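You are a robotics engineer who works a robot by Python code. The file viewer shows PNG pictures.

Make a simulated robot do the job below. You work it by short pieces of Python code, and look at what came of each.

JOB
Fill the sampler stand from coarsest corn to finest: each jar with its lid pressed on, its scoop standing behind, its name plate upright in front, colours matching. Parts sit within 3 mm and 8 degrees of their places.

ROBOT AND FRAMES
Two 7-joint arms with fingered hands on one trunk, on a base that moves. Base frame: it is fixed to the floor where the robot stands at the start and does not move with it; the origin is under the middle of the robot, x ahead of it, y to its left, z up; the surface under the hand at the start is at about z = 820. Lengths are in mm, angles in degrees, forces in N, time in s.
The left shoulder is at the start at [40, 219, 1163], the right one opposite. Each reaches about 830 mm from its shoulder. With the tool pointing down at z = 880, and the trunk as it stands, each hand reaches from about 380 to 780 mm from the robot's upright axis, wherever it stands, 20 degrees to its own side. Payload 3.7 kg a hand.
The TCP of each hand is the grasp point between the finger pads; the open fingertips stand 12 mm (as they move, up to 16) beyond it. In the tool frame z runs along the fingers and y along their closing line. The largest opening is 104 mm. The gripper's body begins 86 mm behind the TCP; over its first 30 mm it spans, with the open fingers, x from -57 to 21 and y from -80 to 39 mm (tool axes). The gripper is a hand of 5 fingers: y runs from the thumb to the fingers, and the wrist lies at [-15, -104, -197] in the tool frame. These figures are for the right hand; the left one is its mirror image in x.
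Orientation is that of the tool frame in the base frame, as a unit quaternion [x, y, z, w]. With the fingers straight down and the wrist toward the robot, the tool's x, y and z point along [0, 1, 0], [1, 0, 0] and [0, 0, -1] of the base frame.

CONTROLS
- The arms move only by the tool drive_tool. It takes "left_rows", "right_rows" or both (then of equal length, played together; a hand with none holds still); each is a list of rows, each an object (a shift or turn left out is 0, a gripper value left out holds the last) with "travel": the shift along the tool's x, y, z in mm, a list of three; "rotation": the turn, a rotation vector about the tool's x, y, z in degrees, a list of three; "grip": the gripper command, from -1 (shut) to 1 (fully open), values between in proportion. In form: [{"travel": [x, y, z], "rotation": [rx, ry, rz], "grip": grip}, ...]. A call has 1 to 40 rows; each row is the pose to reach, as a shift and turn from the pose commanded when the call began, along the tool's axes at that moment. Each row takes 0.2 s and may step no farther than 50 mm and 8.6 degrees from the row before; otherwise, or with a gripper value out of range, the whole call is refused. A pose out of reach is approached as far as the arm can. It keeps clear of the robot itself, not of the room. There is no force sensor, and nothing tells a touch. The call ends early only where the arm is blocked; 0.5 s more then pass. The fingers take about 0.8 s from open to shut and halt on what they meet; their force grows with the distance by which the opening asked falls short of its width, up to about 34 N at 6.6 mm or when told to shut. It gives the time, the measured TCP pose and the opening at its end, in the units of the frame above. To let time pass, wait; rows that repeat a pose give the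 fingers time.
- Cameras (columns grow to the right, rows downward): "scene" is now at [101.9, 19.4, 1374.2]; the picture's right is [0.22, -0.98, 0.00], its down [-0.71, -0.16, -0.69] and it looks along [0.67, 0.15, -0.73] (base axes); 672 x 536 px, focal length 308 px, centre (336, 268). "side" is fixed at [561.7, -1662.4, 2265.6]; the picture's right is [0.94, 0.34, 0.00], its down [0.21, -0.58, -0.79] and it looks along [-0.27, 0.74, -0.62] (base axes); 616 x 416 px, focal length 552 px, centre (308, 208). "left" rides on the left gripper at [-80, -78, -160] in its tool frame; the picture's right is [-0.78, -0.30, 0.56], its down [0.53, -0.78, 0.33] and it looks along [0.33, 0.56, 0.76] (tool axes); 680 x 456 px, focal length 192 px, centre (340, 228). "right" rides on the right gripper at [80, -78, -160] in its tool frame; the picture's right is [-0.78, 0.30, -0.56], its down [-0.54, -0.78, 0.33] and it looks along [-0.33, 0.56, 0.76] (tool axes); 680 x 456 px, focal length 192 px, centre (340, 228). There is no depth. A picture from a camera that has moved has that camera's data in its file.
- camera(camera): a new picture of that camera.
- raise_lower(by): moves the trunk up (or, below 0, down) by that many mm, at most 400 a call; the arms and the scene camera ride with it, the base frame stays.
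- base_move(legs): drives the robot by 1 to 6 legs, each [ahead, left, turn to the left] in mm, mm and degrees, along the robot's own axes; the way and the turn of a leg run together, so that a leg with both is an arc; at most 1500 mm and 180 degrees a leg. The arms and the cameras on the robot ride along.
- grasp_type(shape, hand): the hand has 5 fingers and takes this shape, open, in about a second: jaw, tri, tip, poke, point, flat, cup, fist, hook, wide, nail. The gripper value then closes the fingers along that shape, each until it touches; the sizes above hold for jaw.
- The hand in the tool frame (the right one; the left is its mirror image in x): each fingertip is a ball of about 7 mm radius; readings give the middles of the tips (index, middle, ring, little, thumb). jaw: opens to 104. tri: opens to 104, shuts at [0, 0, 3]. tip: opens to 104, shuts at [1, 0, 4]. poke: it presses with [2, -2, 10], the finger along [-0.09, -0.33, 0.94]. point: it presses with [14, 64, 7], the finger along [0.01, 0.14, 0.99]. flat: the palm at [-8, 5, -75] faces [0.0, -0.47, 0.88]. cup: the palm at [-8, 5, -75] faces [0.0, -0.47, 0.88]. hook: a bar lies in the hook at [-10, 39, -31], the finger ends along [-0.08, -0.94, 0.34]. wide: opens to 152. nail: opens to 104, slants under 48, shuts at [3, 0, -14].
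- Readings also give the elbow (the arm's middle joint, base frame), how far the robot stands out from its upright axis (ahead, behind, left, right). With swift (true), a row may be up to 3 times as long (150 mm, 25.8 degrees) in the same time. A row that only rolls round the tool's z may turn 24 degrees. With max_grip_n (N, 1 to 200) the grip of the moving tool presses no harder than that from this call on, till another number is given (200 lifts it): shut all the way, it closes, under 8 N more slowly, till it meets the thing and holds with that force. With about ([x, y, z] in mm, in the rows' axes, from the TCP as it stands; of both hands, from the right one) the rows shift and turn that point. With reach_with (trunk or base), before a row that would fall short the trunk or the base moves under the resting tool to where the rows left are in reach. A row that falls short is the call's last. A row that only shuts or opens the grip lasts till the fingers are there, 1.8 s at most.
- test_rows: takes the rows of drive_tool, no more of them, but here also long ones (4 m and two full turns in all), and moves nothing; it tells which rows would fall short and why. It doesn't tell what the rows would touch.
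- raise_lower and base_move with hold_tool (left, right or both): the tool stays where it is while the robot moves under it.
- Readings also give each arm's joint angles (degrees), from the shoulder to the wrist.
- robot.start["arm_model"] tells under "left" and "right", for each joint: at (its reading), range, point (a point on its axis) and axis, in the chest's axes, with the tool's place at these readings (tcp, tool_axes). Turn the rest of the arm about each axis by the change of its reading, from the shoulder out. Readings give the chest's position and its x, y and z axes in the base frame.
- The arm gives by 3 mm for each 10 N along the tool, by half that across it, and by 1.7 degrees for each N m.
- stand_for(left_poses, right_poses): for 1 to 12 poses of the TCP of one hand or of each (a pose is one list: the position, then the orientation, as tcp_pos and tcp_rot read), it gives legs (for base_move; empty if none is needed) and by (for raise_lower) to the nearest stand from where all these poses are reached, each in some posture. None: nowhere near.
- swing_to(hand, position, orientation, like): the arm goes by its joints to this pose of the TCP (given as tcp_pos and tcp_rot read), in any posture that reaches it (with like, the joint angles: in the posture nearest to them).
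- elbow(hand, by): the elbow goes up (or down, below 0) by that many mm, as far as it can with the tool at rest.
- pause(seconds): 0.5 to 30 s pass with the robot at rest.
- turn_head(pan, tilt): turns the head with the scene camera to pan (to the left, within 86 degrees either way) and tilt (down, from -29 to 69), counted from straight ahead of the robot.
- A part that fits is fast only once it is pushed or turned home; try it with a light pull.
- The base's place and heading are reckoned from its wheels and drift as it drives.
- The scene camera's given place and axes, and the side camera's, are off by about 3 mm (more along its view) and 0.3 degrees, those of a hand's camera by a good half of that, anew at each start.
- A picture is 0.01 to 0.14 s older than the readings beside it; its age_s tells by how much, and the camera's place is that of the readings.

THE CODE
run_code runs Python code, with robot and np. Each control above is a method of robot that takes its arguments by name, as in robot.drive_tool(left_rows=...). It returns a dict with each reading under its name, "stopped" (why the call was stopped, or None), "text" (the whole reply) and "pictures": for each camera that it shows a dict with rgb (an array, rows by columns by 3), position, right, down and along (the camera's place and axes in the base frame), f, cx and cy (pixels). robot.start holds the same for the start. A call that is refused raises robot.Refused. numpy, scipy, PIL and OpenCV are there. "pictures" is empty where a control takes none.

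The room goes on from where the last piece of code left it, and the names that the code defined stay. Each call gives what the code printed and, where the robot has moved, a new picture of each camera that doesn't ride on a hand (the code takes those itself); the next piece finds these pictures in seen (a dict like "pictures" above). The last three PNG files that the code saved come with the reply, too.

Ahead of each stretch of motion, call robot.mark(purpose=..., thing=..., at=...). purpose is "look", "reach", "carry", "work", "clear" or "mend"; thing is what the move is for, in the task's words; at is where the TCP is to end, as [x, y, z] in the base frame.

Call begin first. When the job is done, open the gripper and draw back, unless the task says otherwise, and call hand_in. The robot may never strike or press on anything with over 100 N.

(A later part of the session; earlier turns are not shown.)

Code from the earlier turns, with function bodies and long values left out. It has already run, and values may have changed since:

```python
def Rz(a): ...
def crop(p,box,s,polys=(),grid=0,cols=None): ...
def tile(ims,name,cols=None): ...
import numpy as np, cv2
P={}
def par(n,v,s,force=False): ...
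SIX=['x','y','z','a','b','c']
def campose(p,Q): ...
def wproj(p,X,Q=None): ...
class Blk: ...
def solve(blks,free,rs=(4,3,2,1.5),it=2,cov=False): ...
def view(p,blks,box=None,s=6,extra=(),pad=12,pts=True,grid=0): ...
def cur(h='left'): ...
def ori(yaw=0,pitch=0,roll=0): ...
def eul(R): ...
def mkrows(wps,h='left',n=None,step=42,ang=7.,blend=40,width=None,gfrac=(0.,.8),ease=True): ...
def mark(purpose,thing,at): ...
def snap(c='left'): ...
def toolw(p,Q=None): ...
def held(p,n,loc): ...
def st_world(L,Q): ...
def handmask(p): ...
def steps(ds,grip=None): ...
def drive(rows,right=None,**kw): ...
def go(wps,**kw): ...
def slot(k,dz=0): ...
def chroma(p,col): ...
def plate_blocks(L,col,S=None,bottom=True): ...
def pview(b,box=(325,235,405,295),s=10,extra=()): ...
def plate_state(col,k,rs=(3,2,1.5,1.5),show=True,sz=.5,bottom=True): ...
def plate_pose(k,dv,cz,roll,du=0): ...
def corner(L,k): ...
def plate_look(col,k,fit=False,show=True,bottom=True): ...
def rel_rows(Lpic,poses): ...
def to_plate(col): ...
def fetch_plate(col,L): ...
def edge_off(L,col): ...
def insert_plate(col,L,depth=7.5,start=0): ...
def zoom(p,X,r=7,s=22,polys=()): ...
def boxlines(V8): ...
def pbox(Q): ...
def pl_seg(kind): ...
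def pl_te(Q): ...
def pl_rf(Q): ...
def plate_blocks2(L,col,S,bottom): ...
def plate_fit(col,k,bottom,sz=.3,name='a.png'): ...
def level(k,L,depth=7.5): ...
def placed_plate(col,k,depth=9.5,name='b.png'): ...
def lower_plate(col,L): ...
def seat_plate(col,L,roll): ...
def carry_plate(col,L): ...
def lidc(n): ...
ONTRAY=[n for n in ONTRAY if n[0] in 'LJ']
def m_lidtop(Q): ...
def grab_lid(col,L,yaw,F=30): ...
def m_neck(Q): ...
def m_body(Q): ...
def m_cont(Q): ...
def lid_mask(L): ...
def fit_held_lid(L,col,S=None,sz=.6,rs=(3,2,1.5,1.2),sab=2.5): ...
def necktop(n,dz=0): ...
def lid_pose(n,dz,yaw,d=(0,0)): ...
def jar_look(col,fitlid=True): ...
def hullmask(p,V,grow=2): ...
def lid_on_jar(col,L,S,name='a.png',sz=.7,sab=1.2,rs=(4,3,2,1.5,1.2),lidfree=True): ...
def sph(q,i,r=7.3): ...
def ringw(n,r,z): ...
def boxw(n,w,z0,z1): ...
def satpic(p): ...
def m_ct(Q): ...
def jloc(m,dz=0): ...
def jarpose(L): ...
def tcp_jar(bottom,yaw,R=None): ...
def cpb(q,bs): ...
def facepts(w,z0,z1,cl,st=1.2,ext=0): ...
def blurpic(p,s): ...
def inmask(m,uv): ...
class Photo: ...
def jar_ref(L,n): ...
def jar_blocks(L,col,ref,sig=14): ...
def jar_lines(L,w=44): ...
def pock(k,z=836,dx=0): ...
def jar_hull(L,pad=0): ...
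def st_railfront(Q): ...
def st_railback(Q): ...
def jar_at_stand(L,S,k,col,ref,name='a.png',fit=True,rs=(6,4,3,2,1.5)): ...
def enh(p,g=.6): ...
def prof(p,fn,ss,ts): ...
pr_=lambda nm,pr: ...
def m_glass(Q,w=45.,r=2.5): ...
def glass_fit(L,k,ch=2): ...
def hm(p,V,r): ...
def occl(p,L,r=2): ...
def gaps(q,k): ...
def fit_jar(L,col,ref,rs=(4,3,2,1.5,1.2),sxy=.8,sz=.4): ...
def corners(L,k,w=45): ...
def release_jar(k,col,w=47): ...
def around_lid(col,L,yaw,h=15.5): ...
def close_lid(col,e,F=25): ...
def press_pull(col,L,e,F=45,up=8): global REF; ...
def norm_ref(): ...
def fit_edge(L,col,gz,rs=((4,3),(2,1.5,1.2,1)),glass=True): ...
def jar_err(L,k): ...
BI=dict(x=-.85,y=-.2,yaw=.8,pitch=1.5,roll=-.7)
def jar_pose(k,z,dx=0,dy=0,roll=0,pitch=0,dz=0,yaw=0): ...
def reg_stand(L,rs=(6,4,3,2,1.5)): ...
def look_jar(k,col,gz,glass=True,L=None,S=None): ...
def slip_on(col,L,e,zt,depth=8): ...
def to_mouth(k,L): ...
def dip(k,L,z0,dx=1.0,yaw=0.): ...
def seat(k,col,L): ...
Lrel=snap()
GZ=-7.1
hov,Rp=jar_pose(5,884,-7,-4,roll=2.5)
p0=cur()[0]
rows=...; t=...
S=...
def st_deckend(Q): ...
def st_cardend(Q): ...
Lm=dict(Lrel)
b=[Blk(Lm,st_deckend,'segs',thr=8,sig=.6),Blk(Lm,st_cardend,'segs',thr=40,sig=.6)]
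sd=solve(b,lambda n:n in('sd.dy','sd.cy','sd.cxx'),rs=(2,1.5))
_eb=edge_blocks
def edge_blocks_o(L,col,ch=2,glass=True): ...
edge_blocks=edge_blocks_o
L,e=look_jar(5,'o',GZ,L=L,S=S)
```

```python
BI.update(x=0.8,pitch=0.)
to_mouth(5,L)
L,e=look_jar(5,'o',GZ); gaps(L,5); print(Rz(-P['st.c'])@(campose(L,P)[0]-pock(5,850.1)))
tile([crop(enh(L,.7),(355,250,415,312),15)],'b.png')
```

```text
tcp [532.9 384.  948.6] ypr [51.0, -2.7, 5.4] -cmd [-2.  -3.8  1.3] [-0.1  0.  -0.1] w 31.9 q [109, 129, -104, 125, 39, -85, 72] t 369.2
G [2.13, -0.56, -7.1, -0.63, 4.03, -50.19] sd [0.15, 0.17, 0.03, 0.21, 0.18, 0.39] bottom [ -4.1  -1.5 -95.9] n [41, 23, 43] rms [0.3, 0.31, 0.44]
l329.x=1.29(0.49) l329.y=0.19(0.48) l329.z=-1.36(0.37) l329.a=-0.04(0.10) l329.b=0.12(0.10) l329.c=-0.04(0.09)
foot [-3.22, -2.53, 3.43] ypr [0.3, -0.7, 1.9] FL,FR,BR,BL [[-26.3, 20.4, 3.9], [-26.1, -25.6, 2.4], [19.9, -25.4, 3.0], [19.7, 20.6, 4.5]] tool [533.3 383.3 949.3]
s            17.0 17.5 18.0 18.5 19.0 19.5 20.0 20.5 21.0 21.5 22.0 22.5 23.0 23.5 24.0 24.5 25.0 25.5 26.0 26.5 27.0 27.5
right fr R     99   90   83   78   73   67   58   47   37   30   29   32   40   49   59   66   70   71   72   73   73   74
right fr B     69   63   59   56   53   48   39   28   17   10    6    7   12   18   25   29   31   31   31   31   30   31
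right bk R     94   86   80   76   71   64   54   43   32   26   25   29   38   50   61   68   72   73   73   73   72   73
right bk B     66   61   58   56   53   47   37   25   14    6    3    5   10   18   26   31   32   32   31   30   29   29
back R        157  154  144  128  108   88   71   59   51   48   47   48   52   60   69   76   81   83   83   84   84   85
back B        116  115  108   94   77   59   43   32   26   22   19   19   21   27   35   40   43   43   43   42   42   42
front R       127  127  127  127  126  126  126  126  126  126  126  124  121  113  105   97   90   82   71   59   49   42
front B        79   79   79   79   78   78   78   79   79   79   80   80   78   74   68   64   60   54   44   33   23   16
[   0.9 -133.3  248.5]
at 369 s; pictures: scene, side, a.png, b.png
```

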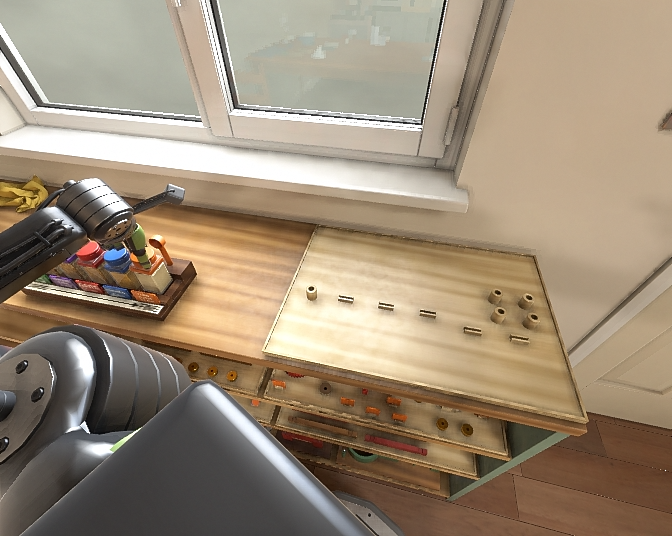

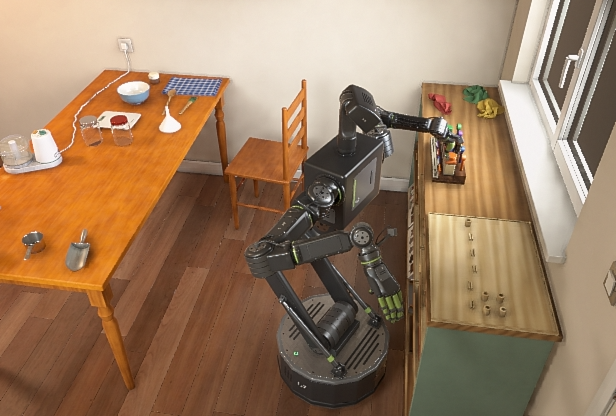

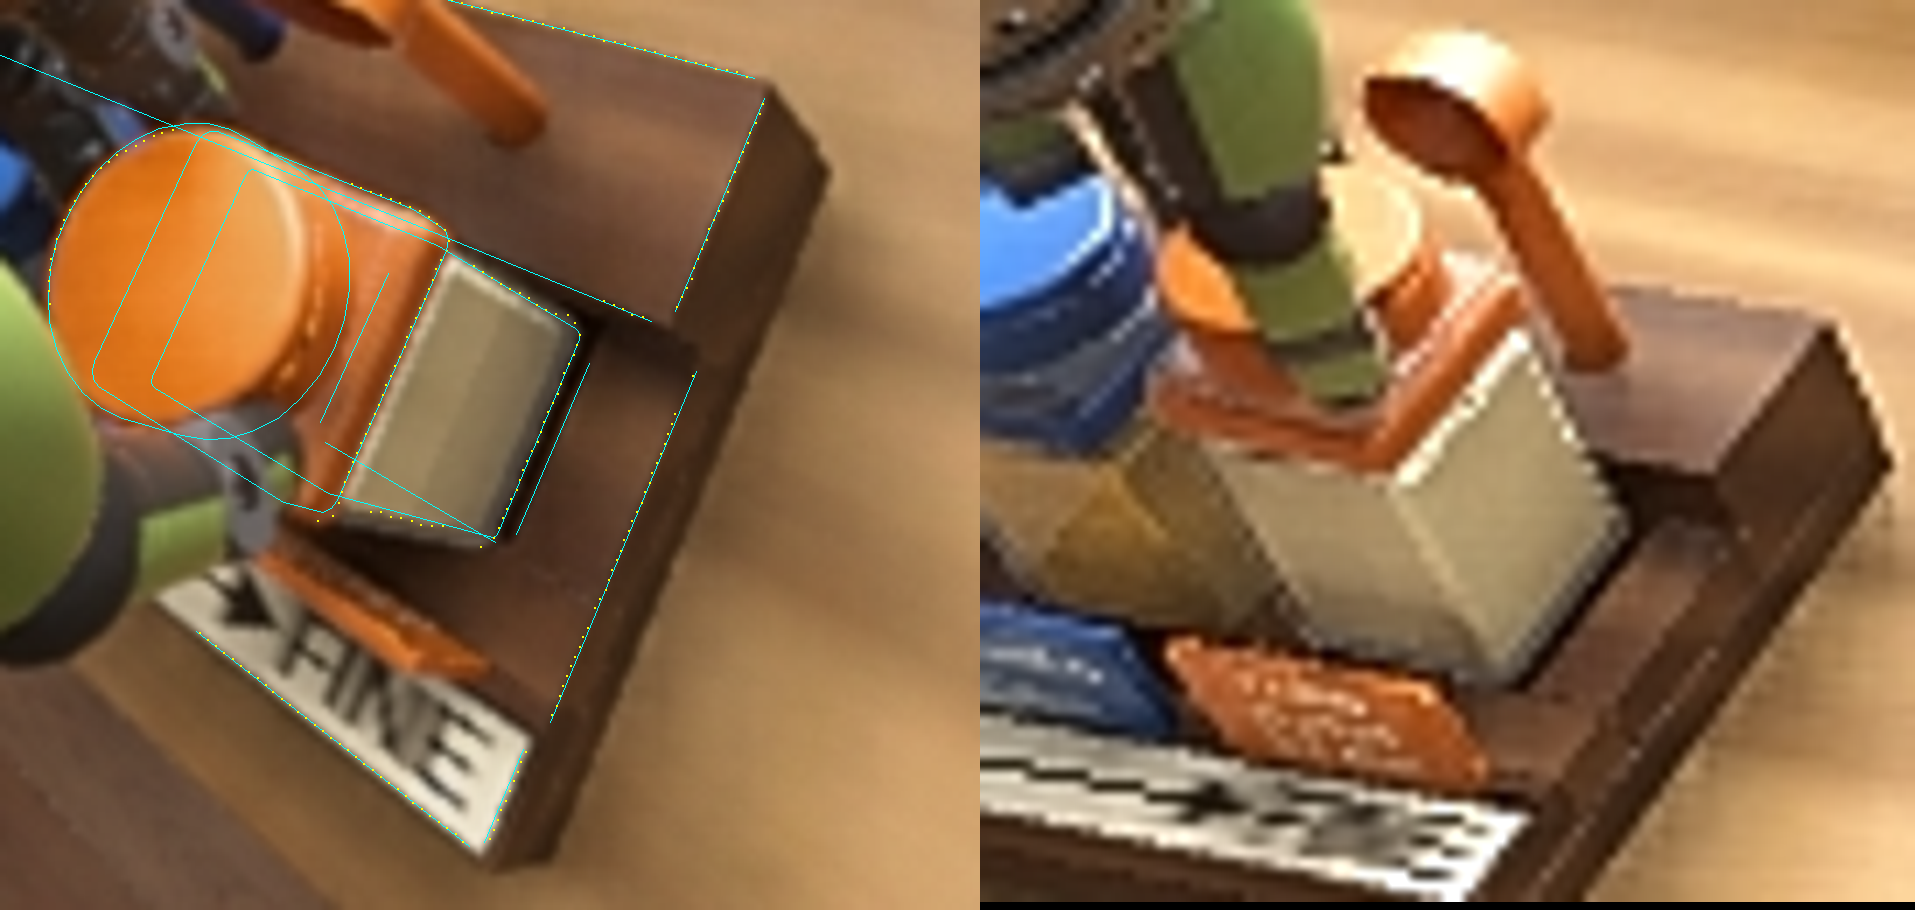

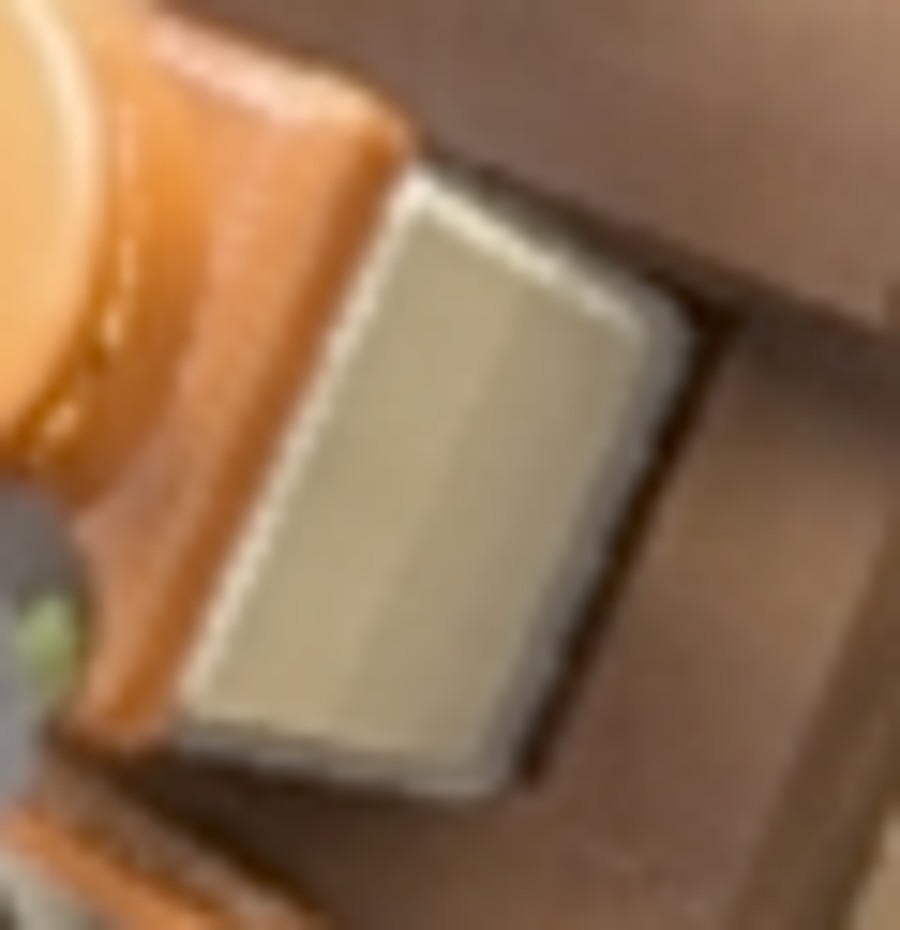

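```python
def edge_blocks_o(L,col,ch=2,glass=True):
    b=_eb(L,col,ch,glass)
    if glass and col=='o':
        q=b[2].p; q['f32']=np.minimum(q['f32'],58.); b[2].thr=9
    return b
edge_blocks=edge_blocks_o
BI.update(x=0,y=0,yaw=0,pitch=0,roll=0)
for k,v in zip(SIX,(1.7,-0.8,GZ,0.8,3.,-50.2)): P['G.'+k]=v
L,e=look_jar(5,'o',GZ,L=L,S=S)
b=edge_blocks(L,'o'); [x.meas(1.2) for x in b]; tile([view(L,cpb(L,b),(318,235,415,312),12)],'b.png')
```

```text
G [1.87, -0.88, -7.1, 1.34, 2.85, -50.14] sd [0.15, 0.17, 0.03, 0.19, 0.17, 0.37] bottom [ -2.6   1.2 -96. ] n [42, 22, 48] rms [0.32, 0.27, 0.38]
l329.x=1.28(0.49) l329.y=0.20(0.48) l329.z=-1.34(0.37) l329.a=-0.04(0.10) l329.b=0.12(0.10) l329.c=-0.04(0.09)
foot [-3.55, 0.43, 3.54] ypr [0.4, 0.1, 4.0] FL,FR,BR,BL [[-26.7, 23.2, 5.2], [-26.4, -22.7, 1.9], [19.6, -22.3, 1.9], [19.3, 23.5, 5.1]] tool [533.3 383.3 949.3]
at 369 s; pictures: a.png, b.png
```

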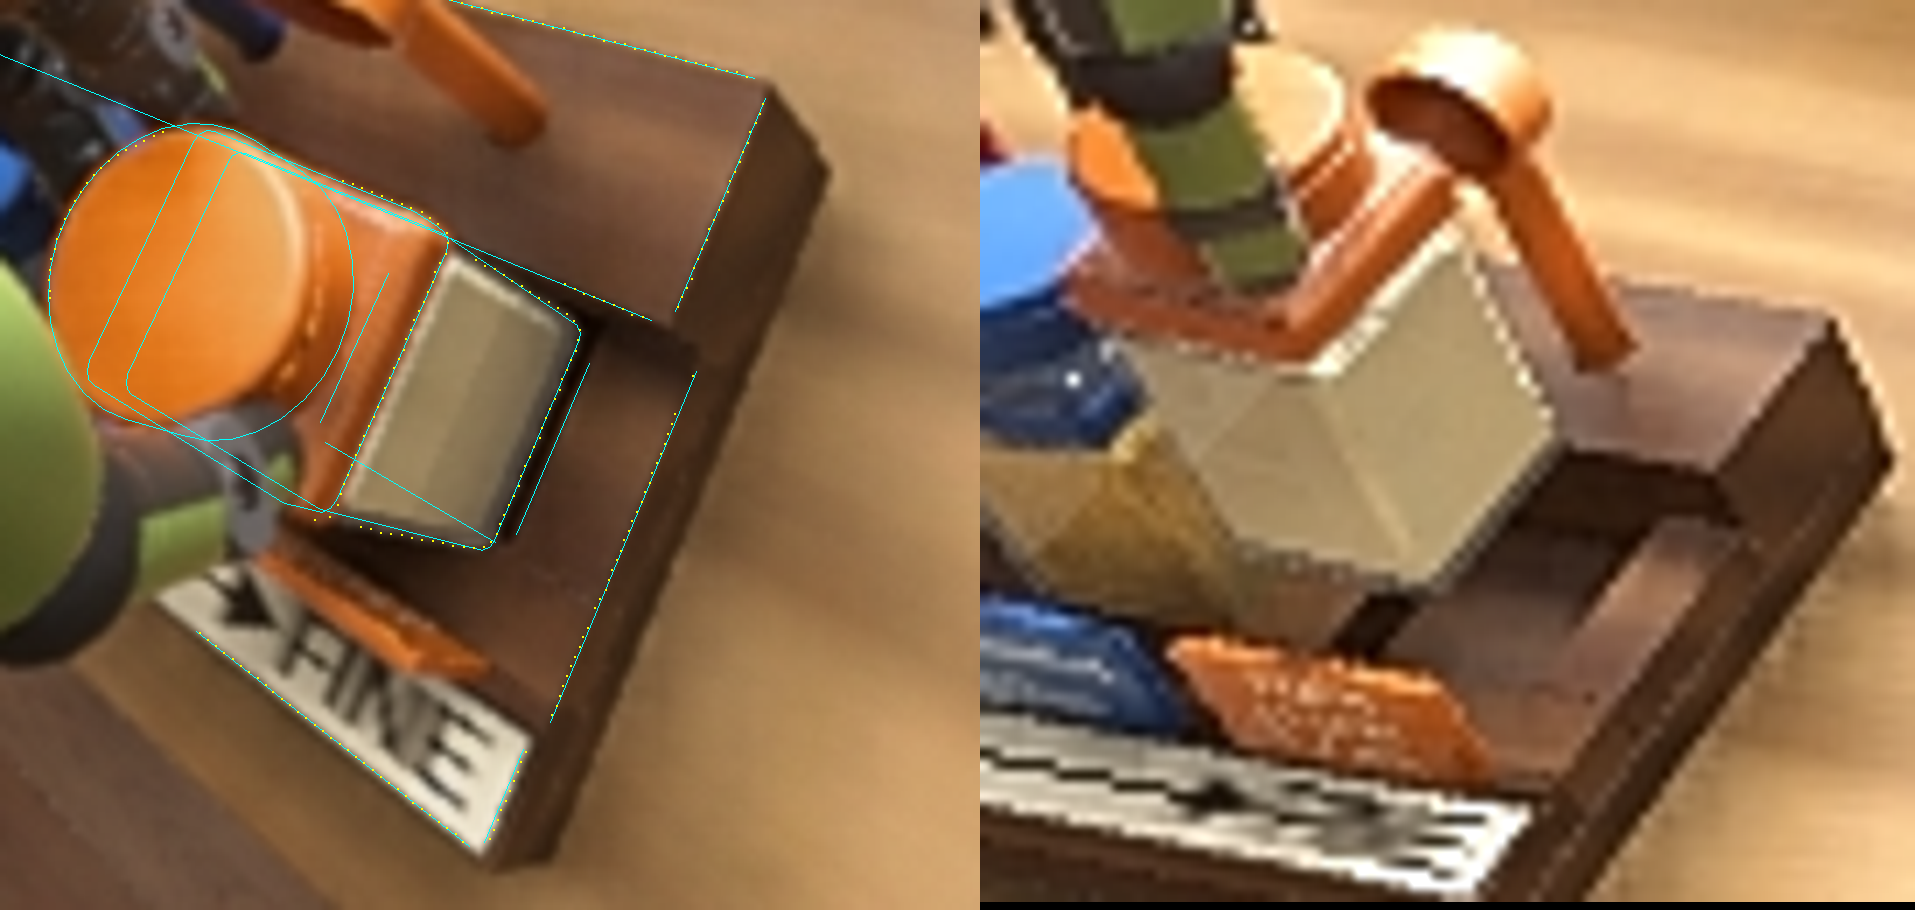

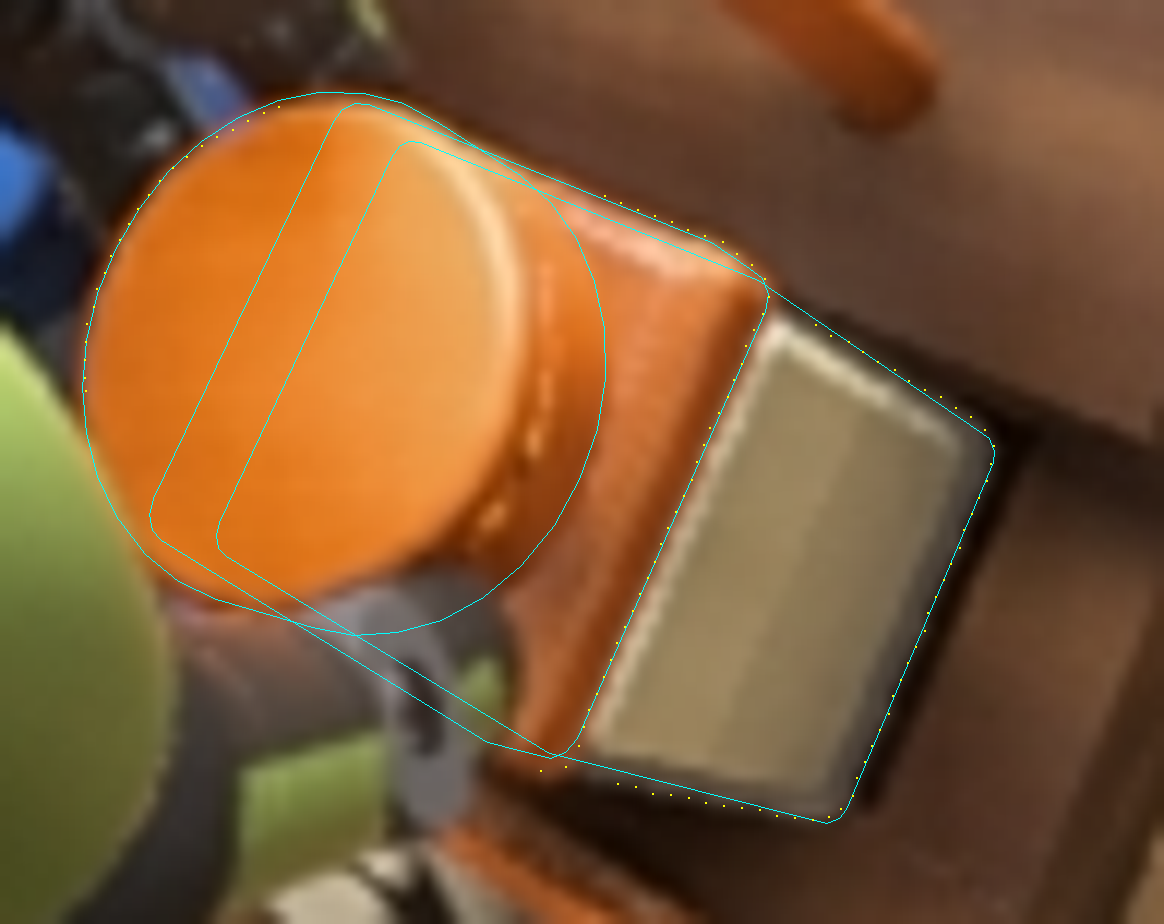

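```python
BI.update(x=-.25,pitch=.5)
kw=dict(roll=4.5,pitch=-.6)
drive(rel_rows(L,[jar_pose(5,853.7,-.8,1.3,**kw),jar_pose(5,853.4,.8,1.7,**kw),jar_pose(5,852,.8,1.7,**kw),jar_pose(5,849.5,.8,1.7,**kw)]))
L,e=look_jar(5,'o',GZ)
```

```text
tcp [538.7 384.9 944.1] ypr [50.7, -2.5, 5.9] -cmd [ 0.1 -3.5  1. ] [-0.1  0.5 -0. ] w 31.8 q [108, 128, -105, 124, 39, -84, 72] t 370.3
G [1.87, -1.03, -7.1, 1.99, 2.87, -49.6] sd [0.15, 0.17, 0.03, 0.18, 0.16, 0.37] bottom [ -2.6   2.1 -95.9] n [41, 22, 47] rms [0.4, 0.2, 0.35]
l331.x=0.03(0.48) l331.y=0.26(0.48) l331.z=-1.99(0.36) l331.a=-0.07(0.10) l331.b=0.04(0.10) l331.c=-0.01(0.09)
foot [0.37, 1.39, -0.26] ypr [0.5, 0.3, 4.9] FL,FR,BR,BL [[-22.8, 24.1, 1.8], [-22.4, -21.7, -2.1], [23.6, -21.3, -2.3], [23.2, 24.5, 1.6]] tool [537.8 383.1 945.4]
at 370 s; pictures: scene, side, a.png
```

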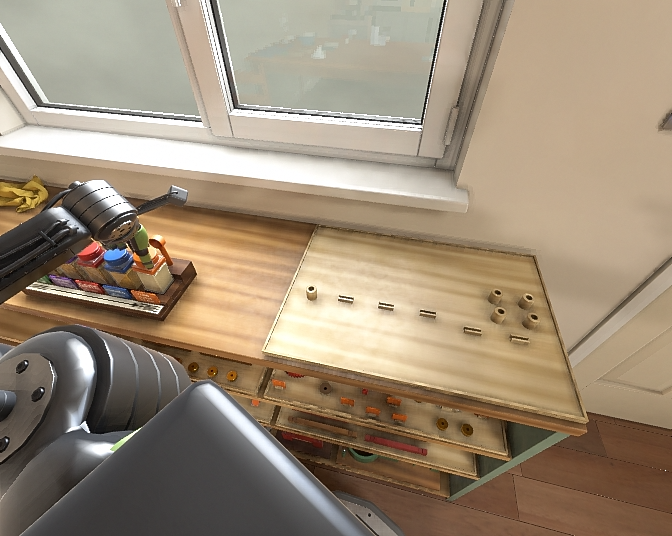

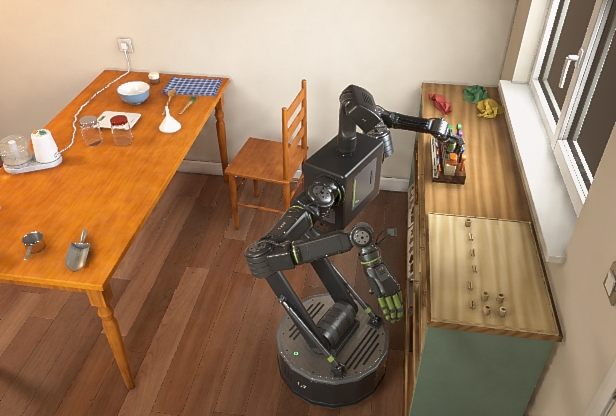

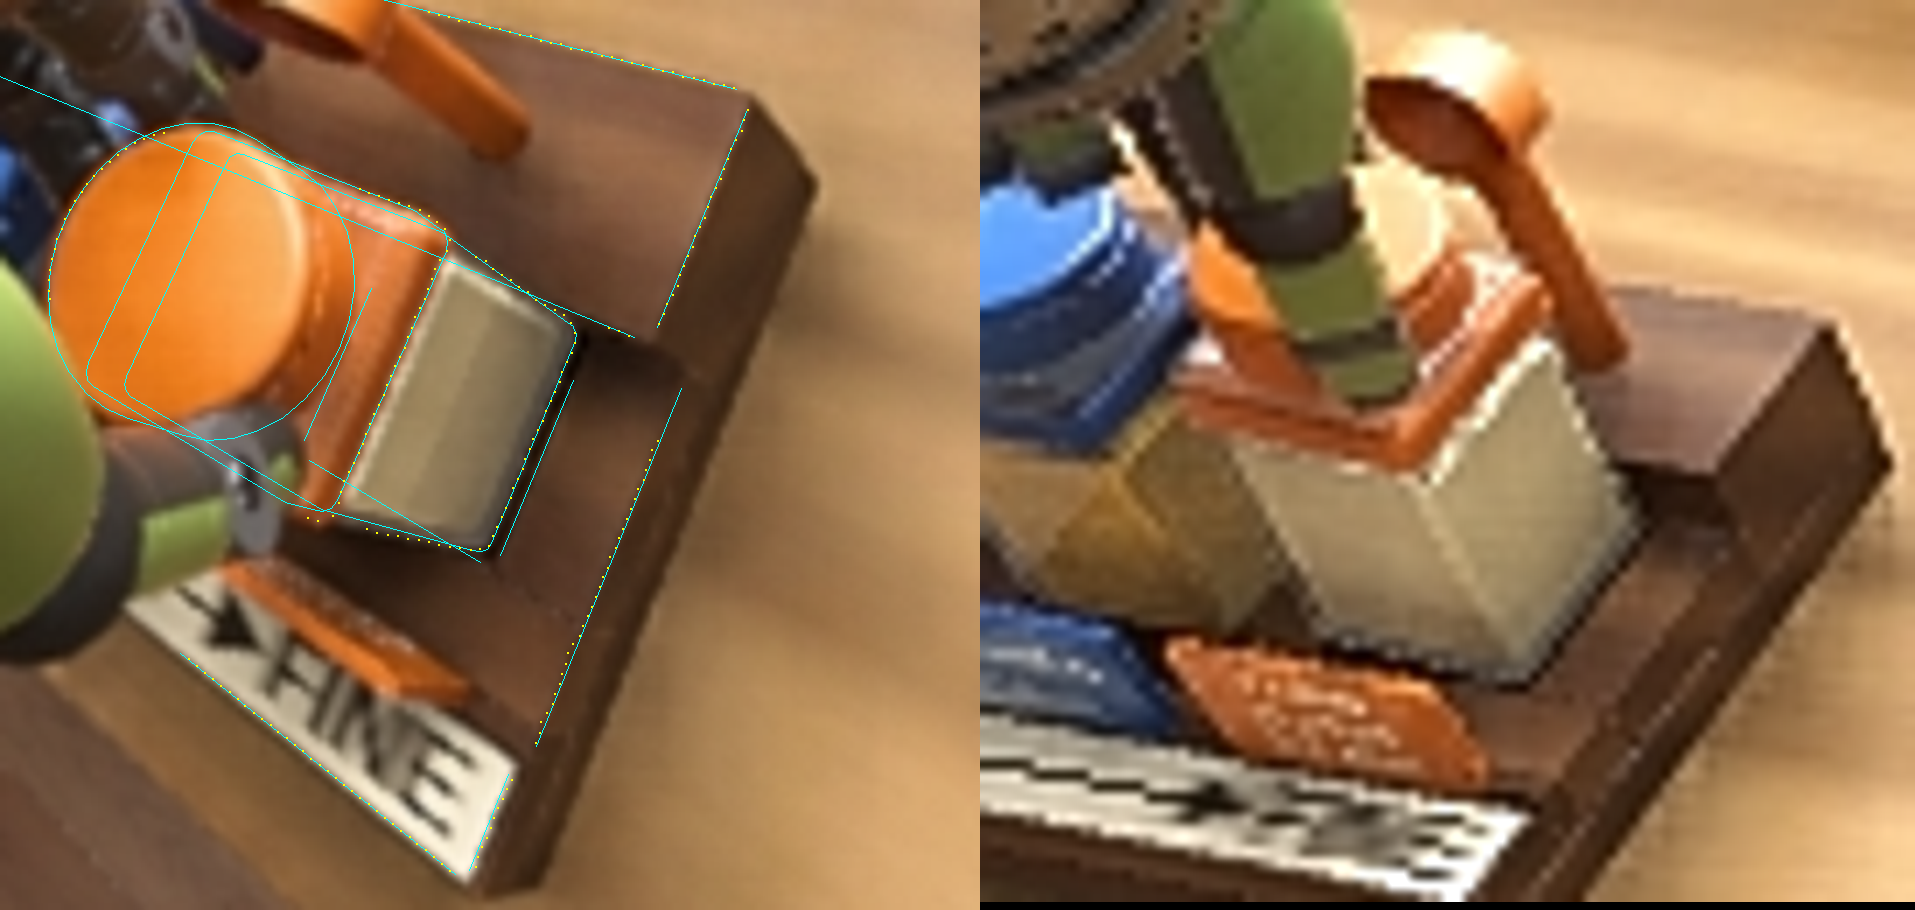

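```python
BI['x']=-.6
L,e=seat(5,'o',L)
```

```text
tcp [538.6 384.5 943.5] ypr [50.2, -3.7, 3.6] -cmd [ 1.4 -6.   5. ] [ 0.1 -0.1 -0. ] w 31.8 q [109, 130, -105, 123, 41, -82, 71] t 371.3
G [1.72, -1.33, -7.1, 4.04, 2.28, -49.02] sd [0.15, 0.18, 0.03, 0.19, 0.16, 0.37] bottom [ -1.8   4.9 -95.8] n [41, 21, 45] rms [0.38, 0.18, 0.34]
l333.x=0.25(0.49) l333.y=1.16(0.48) l333.z=-1.75(0.36) l333.a=-0.10(0.10) l333.b=0.06(0.10) l333.c=0.02(0.09)
foot [0.66, 1.04, -1.45] ypr [0.7, 0.7, 4.4] FL,FR,BR,BL [[-22.6, 23.7, 0.5], [-22.1, -22.2, -3.0], [23.9, -21.6, -3.5], [23.4, 24.3, 0.1]] tool [538.2 384.1 944.3]
NOT IN
at 371 s; pictures: scene, side, a.png
```

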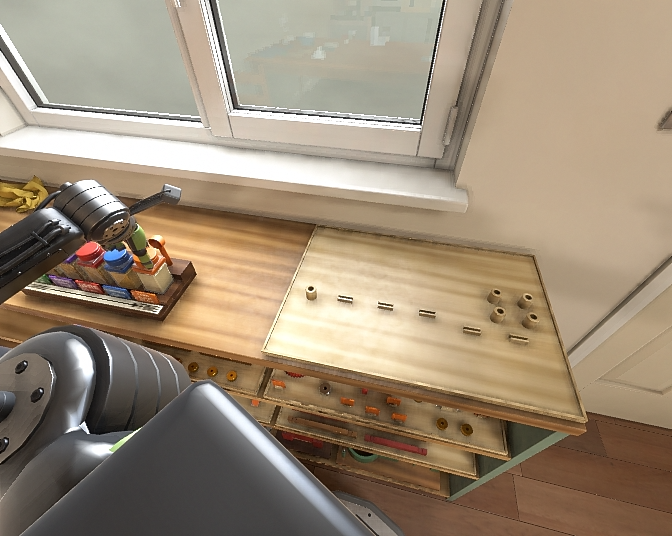

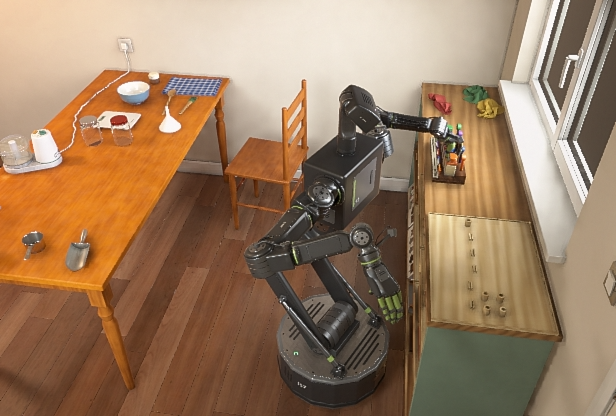

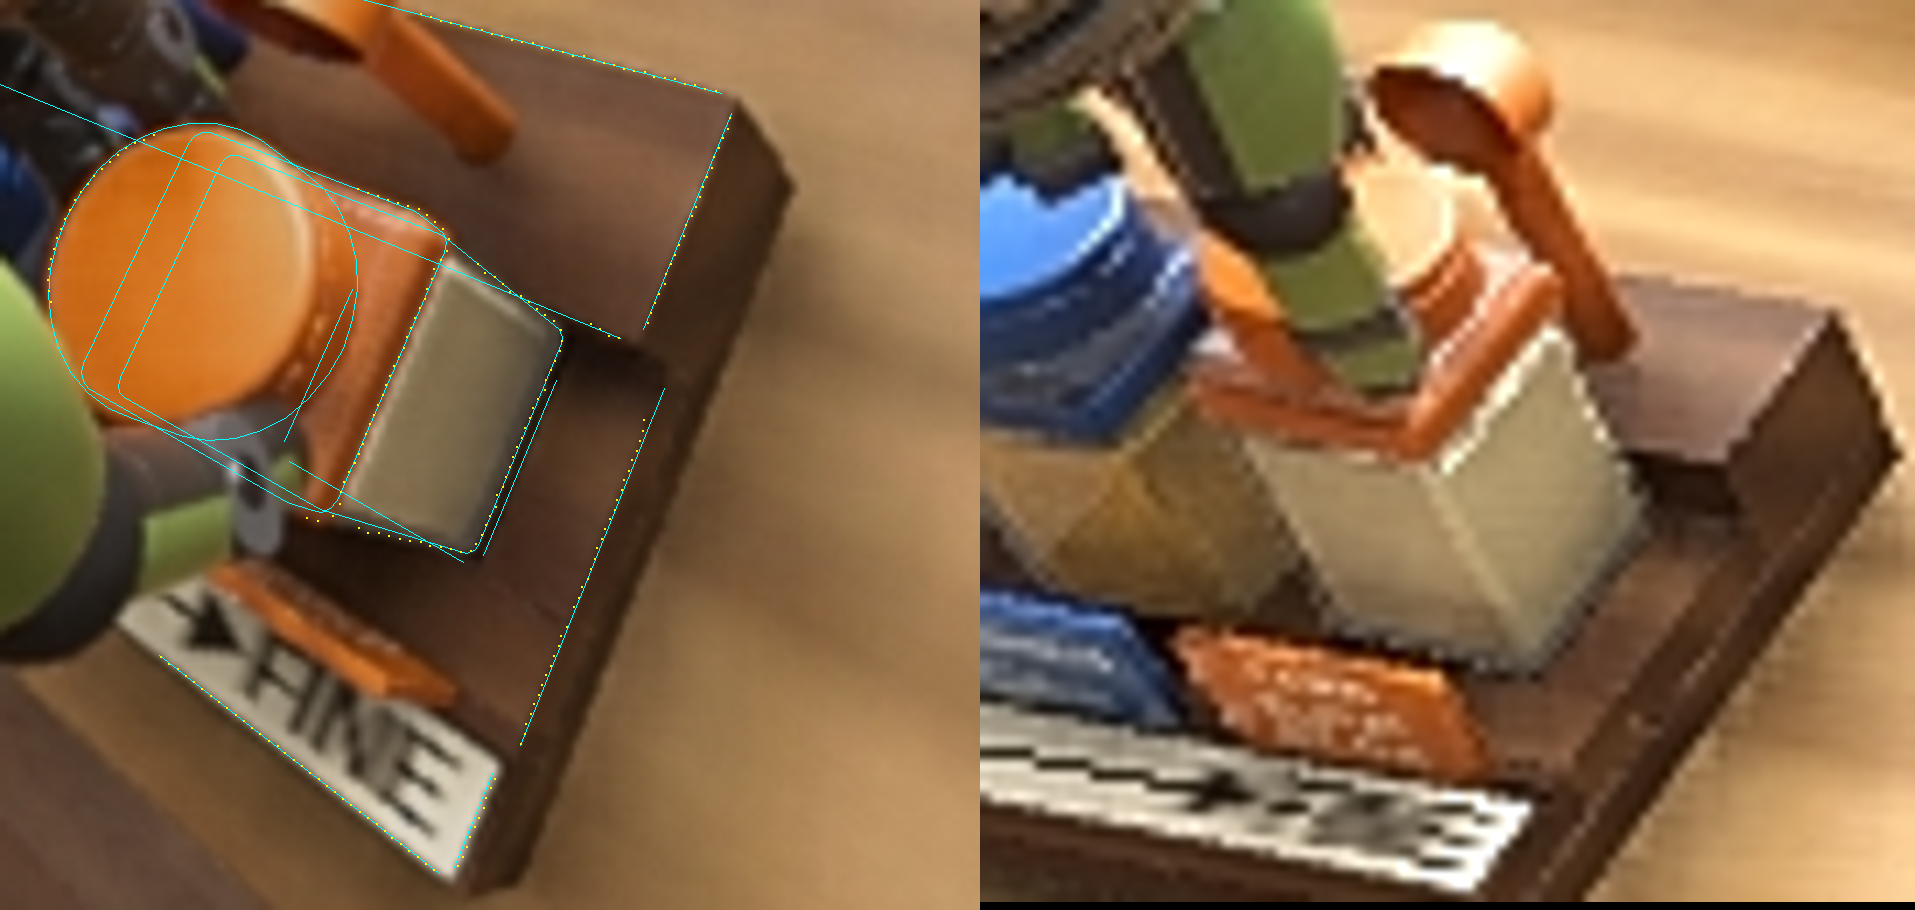

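```python
for k,v in zip(SIX,(1.85,-1.05,GZ,2.3,2.7,-49.6)): P['G.'+k]=v
mark('mend','orange jar',jar_pose(5,836)[0])
tw,Rw=toolw(L); off=3.8
drive(rel_rows(L,[(tw+[0,0,off+.8],Rw),jar_pose(5,849.8,0.1,-1.2,roll=4.3,pitch=-.3,dz=off),jar_pose(5,849.6,0.1,-2.0,roll=4.3,pitch=-.3,dz=off)]))
L,e=look_jar(5,'o',GZ)
```

```text
tcp [534.9 384.5 944.7] ypr [50.3, -3.2, 4.7] -cmd [-0.6 -2.6  1.4] [-0.1  0.2  0.2] w 31.2 q [108, 130, -104, 124, 40, -83, 72] t 372.1
G [1.76, -1.47, -7.1, 1.41, 2.1, -51.06] sd [0.14, 0.16, 0.03, 0.18, 0.16, 0.37] bottom [ -1.5   0.7 -96. ] n [43, 23, 47] rms [0.38, 0.16, 0.43]
l335.x=1.15(0.49) l335.y=0.18(0.49) l335.z=-2.02(0.36) l335.a=-0.03(0.10) l335.b=0.12(0.10) l335.c=0.02(0.09)
foot [-0.16, 0.01, -0.13] ypr [-1.2, -1.3, 3.9] FL,FR,BR,BL [[-22.7, 23.5, 1.0], [-23.6, -22.4, -2.2], [22.4, -23.4, -1.2], [23.3, 22.5, 1.9]] tool [534.3 383.8 945.7]
at 372 s; pictures: scene, side, a.png
```

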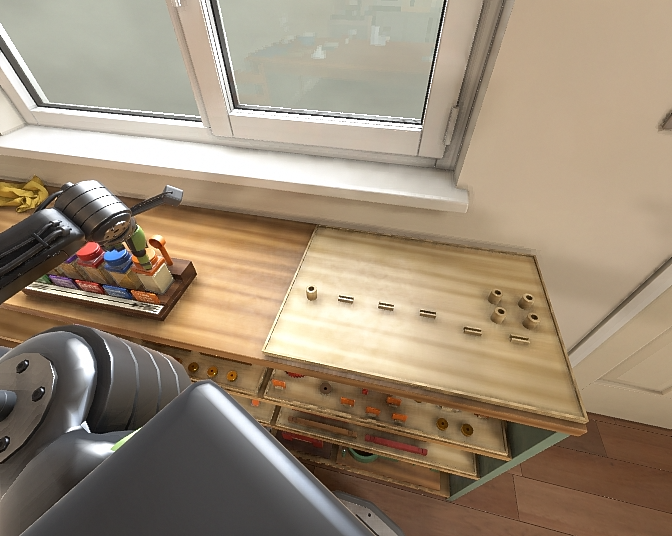

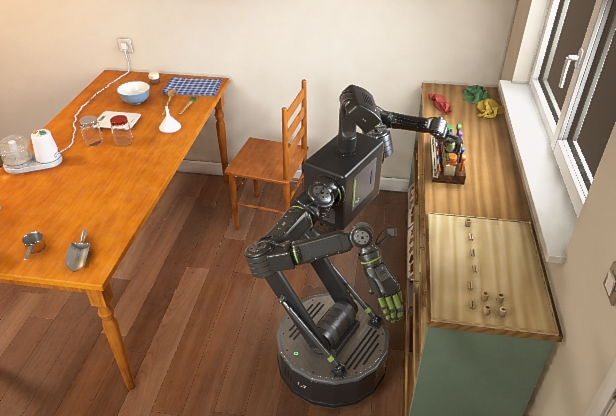

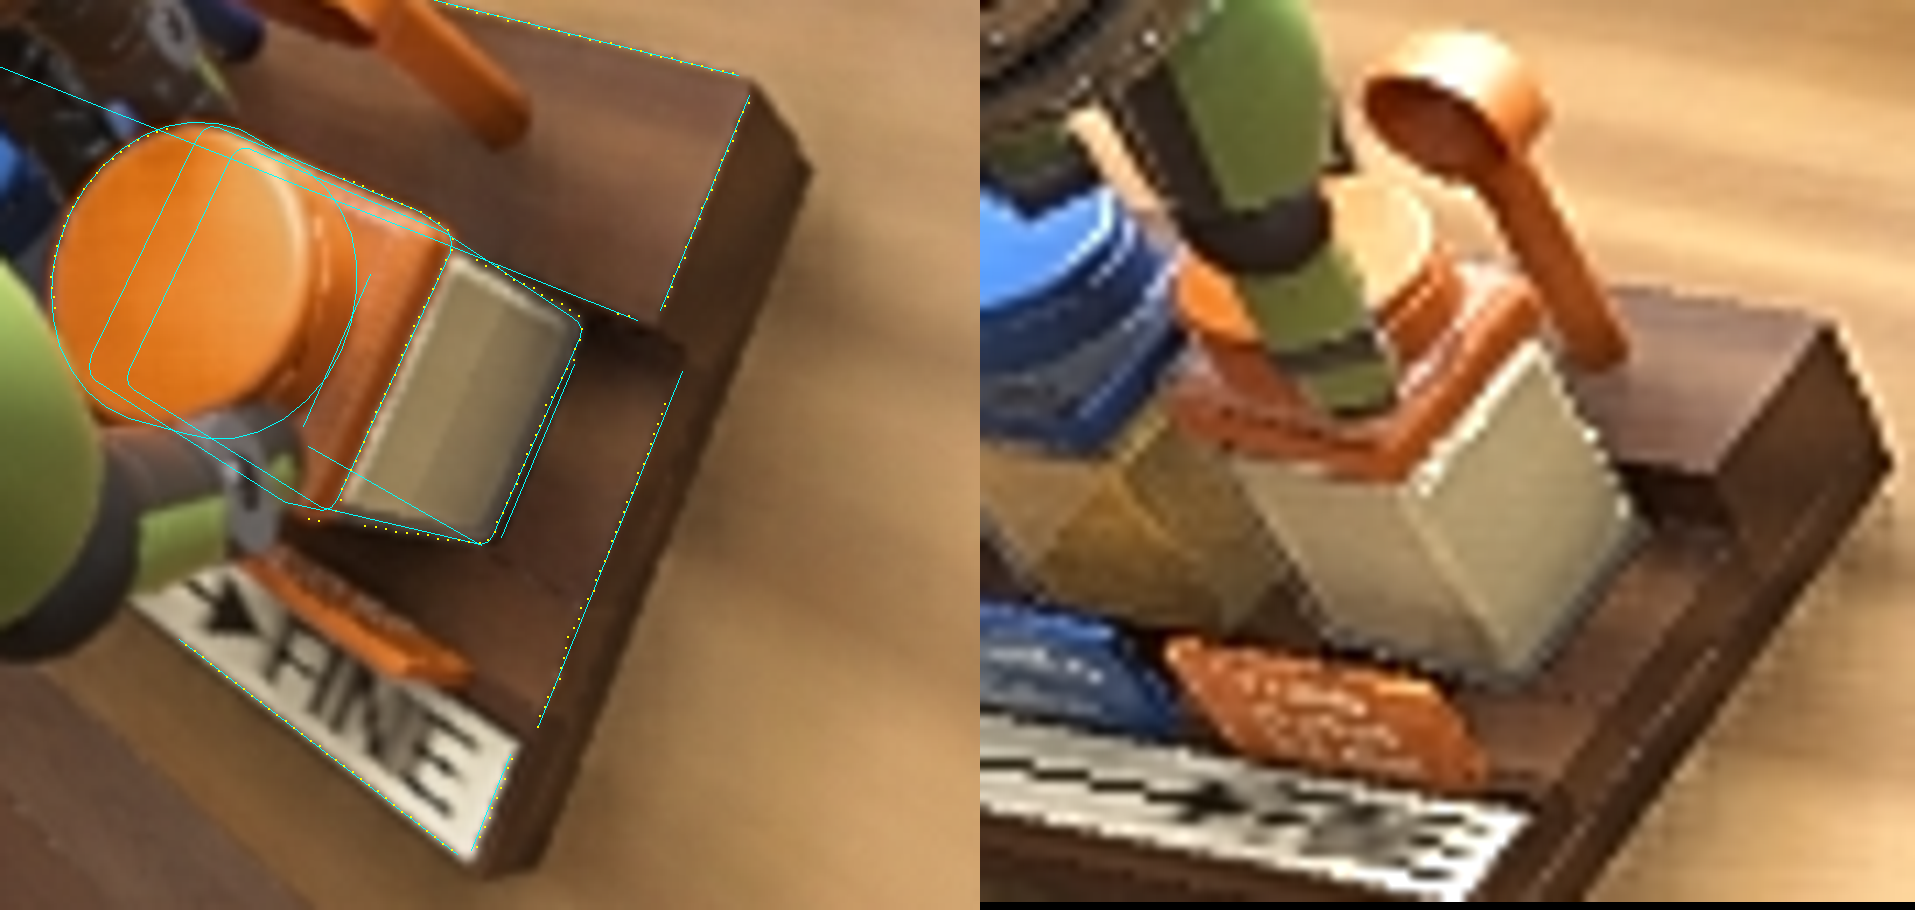

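```python
G0={j:P['G.'+j] for j in SIX}
kw=dict(roll=3.9,pitch=-.8,yaw=.1)
drive(rel_rows(L,[jar_pose(5,849.7,0.3,-.8,**kw),jar_pose(5,848.3,0.3,-.8,**kw),jar_pose(5,845.3,0.3,-.7,roll=3.2,pitch=-.6)]))
L,e=look_jar(5,'o',GZ)
if e[2]<-3.2:
    for j in SIX: P['G.'+j]=.7*G0[j]+.3*P['G.'+j]
    mark('carry','orange jar',jar_pose(5,836)[0])
    drive(rel_rows(L,[jar_pose(5,842.5,0,0,roll=1.2,dz=.6),jar_pose(5,838.5,0,0,dz=.6),jar_pose(5,835.3,0,0,dz=.6)]))
    L,e=look_jar(5,'o',GZ,glass=False)
```

```text
tcp [537.5 384.1 940.2] ypr [51.4, -2.4, 4.5] -cmd [ 0.5 -3.3  1.5] [0.3 0.3 0. ] w 30.8 q [108, 128, -105, 124, 40, -84, 73] t 373.2
G [1.63, -1.31, -7.1, 2.99, 2.07, -50.99] sd [0.15, 0.18, 0.03, 0.21, 0.17, 0.37] bottom [ -1.6   3.3 -95.9] n [41, 22, 47] rms [0.39, 0.19, 0.47]
l337.x=0.64(0.48) l337.y=-0.17(0.47) l337.z=-2.61(0.36) l337.a=-0.07(0.10) l337.b=0.07(0.10) l337.c=-0.03(0.09)
foot [-1.08, 0.78, -4.71] ypr [-0.0, 0.7, 4.6] FL,FR,BR,BL [[-24.1, 23.7, -2.6], [-24.1, -22.1, -6.2], [21.9, -22.1, -6.8], [21.9, 23.7, -3.2]] tool [536.8 383.4 941. ]
tcp [536.8 391.6 933. ] ypr [51.5, -2.4, 0.5] -cmd [-0.1 -2.6  3.4] [ 0.2  0.2 -0. ] w 31.7 q [110, 130, -105, 120, 44, -81, 70] t 374.0
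G [1.67, -0.91, -7.1, 0.62, 1.38, -50.19] sd [0.39, 0.55, 0.03, 2.66, 2.21, 1.23] bottom [ -0.5   0.1 -96.1] n [42, 22] rms [0.41, 0.22]
l339.x=-0.13(0.47) l339.y=0.06(0.47) l339.z=-1.45(0.34) l339.a=-0.05(0.10) l339.b=0.02(0.10) l339.c=-0.02(0.09)
foot [2.09, -0.21, -12.77] ypr [0.7, -1.4, -0.2] FL,FR,BR,BL [[-21.2, 22.5, -13.4], [-20.6, -23.5, -13.2], [25.4, -22.9, -12.1], [24.8, 23.1, -12.3]] tool [536.9 390.1 933.3]
at 374 s; pictures: scene, side, a.png
```

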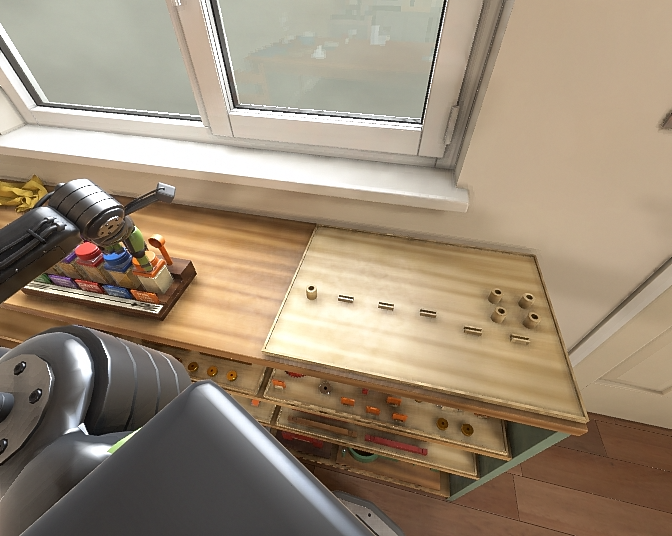

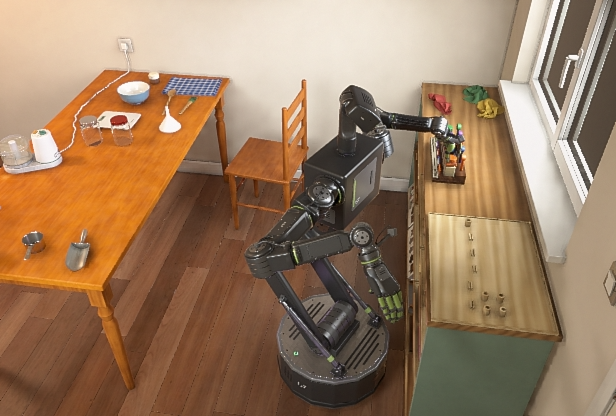

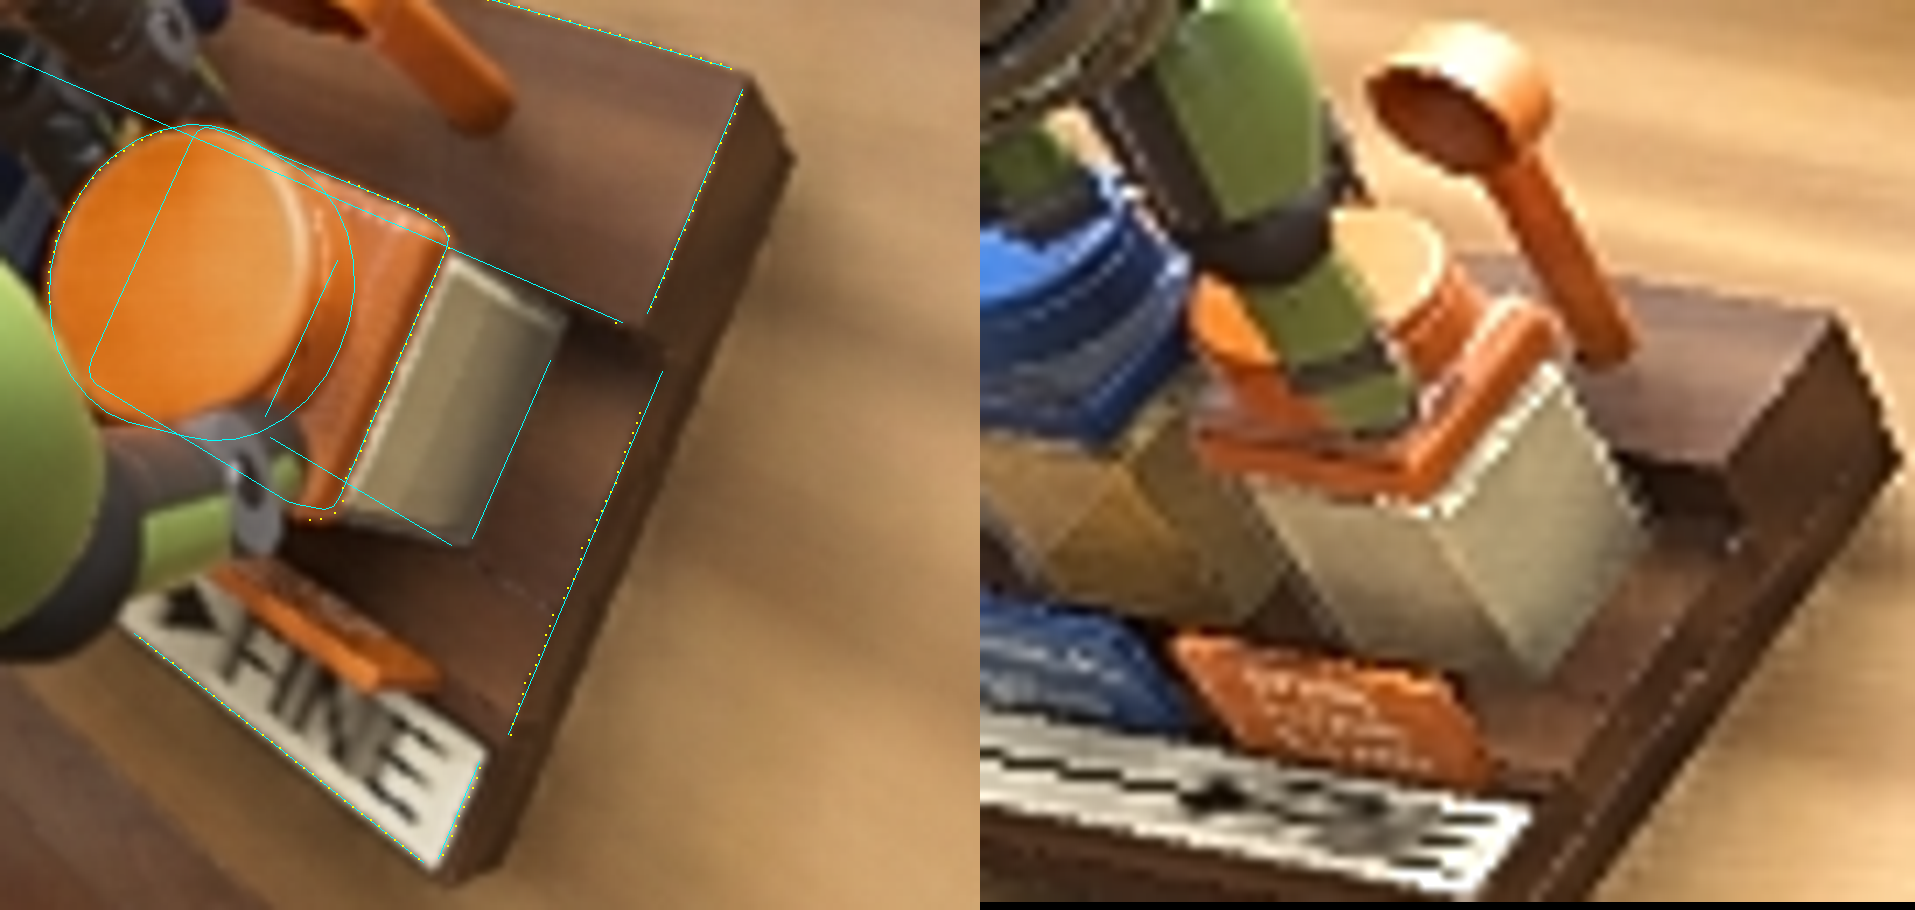

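```python
release_jar(5,'o')
Lrel5=snap()
fin=np.array([610,200,1070.])
mark('clear','sampler stand',fin)
ok=go([([540,330,1035],ori(48)),(fin,ori(45))],width=104,gfrac=(.35,.9),blend=40)
Lf=snap(); Sf=snap('scene'); Df=snap('side') if False else None
tile([crop(Sf,(10,205,205,325),9)],'a.png'); tile([crop(Lrel5,(250,150,480,380),5)],'b.png')
```

```text
tcp [531.8 381.3 978.9] ypr [51.6, -2.3, 0.6] -cmd [ 0.1 -5.   1.3] [0.2 0.3 0.1] w 47.9 q [110, 129, -96, 123, 49, -89, 68] t 375.4
tcp [ 610.8  201.4 1071.3] ypr [45.1, -0.2, 0.0] -cmd [ 1.6 -3.9  1.6] [0.3 0.1 0.2] w 99.2 q [107, 92, -85, 122, 62, -112, 88] t 377.8
at 378 s; pictures: scene, side, a.png, b.png
```

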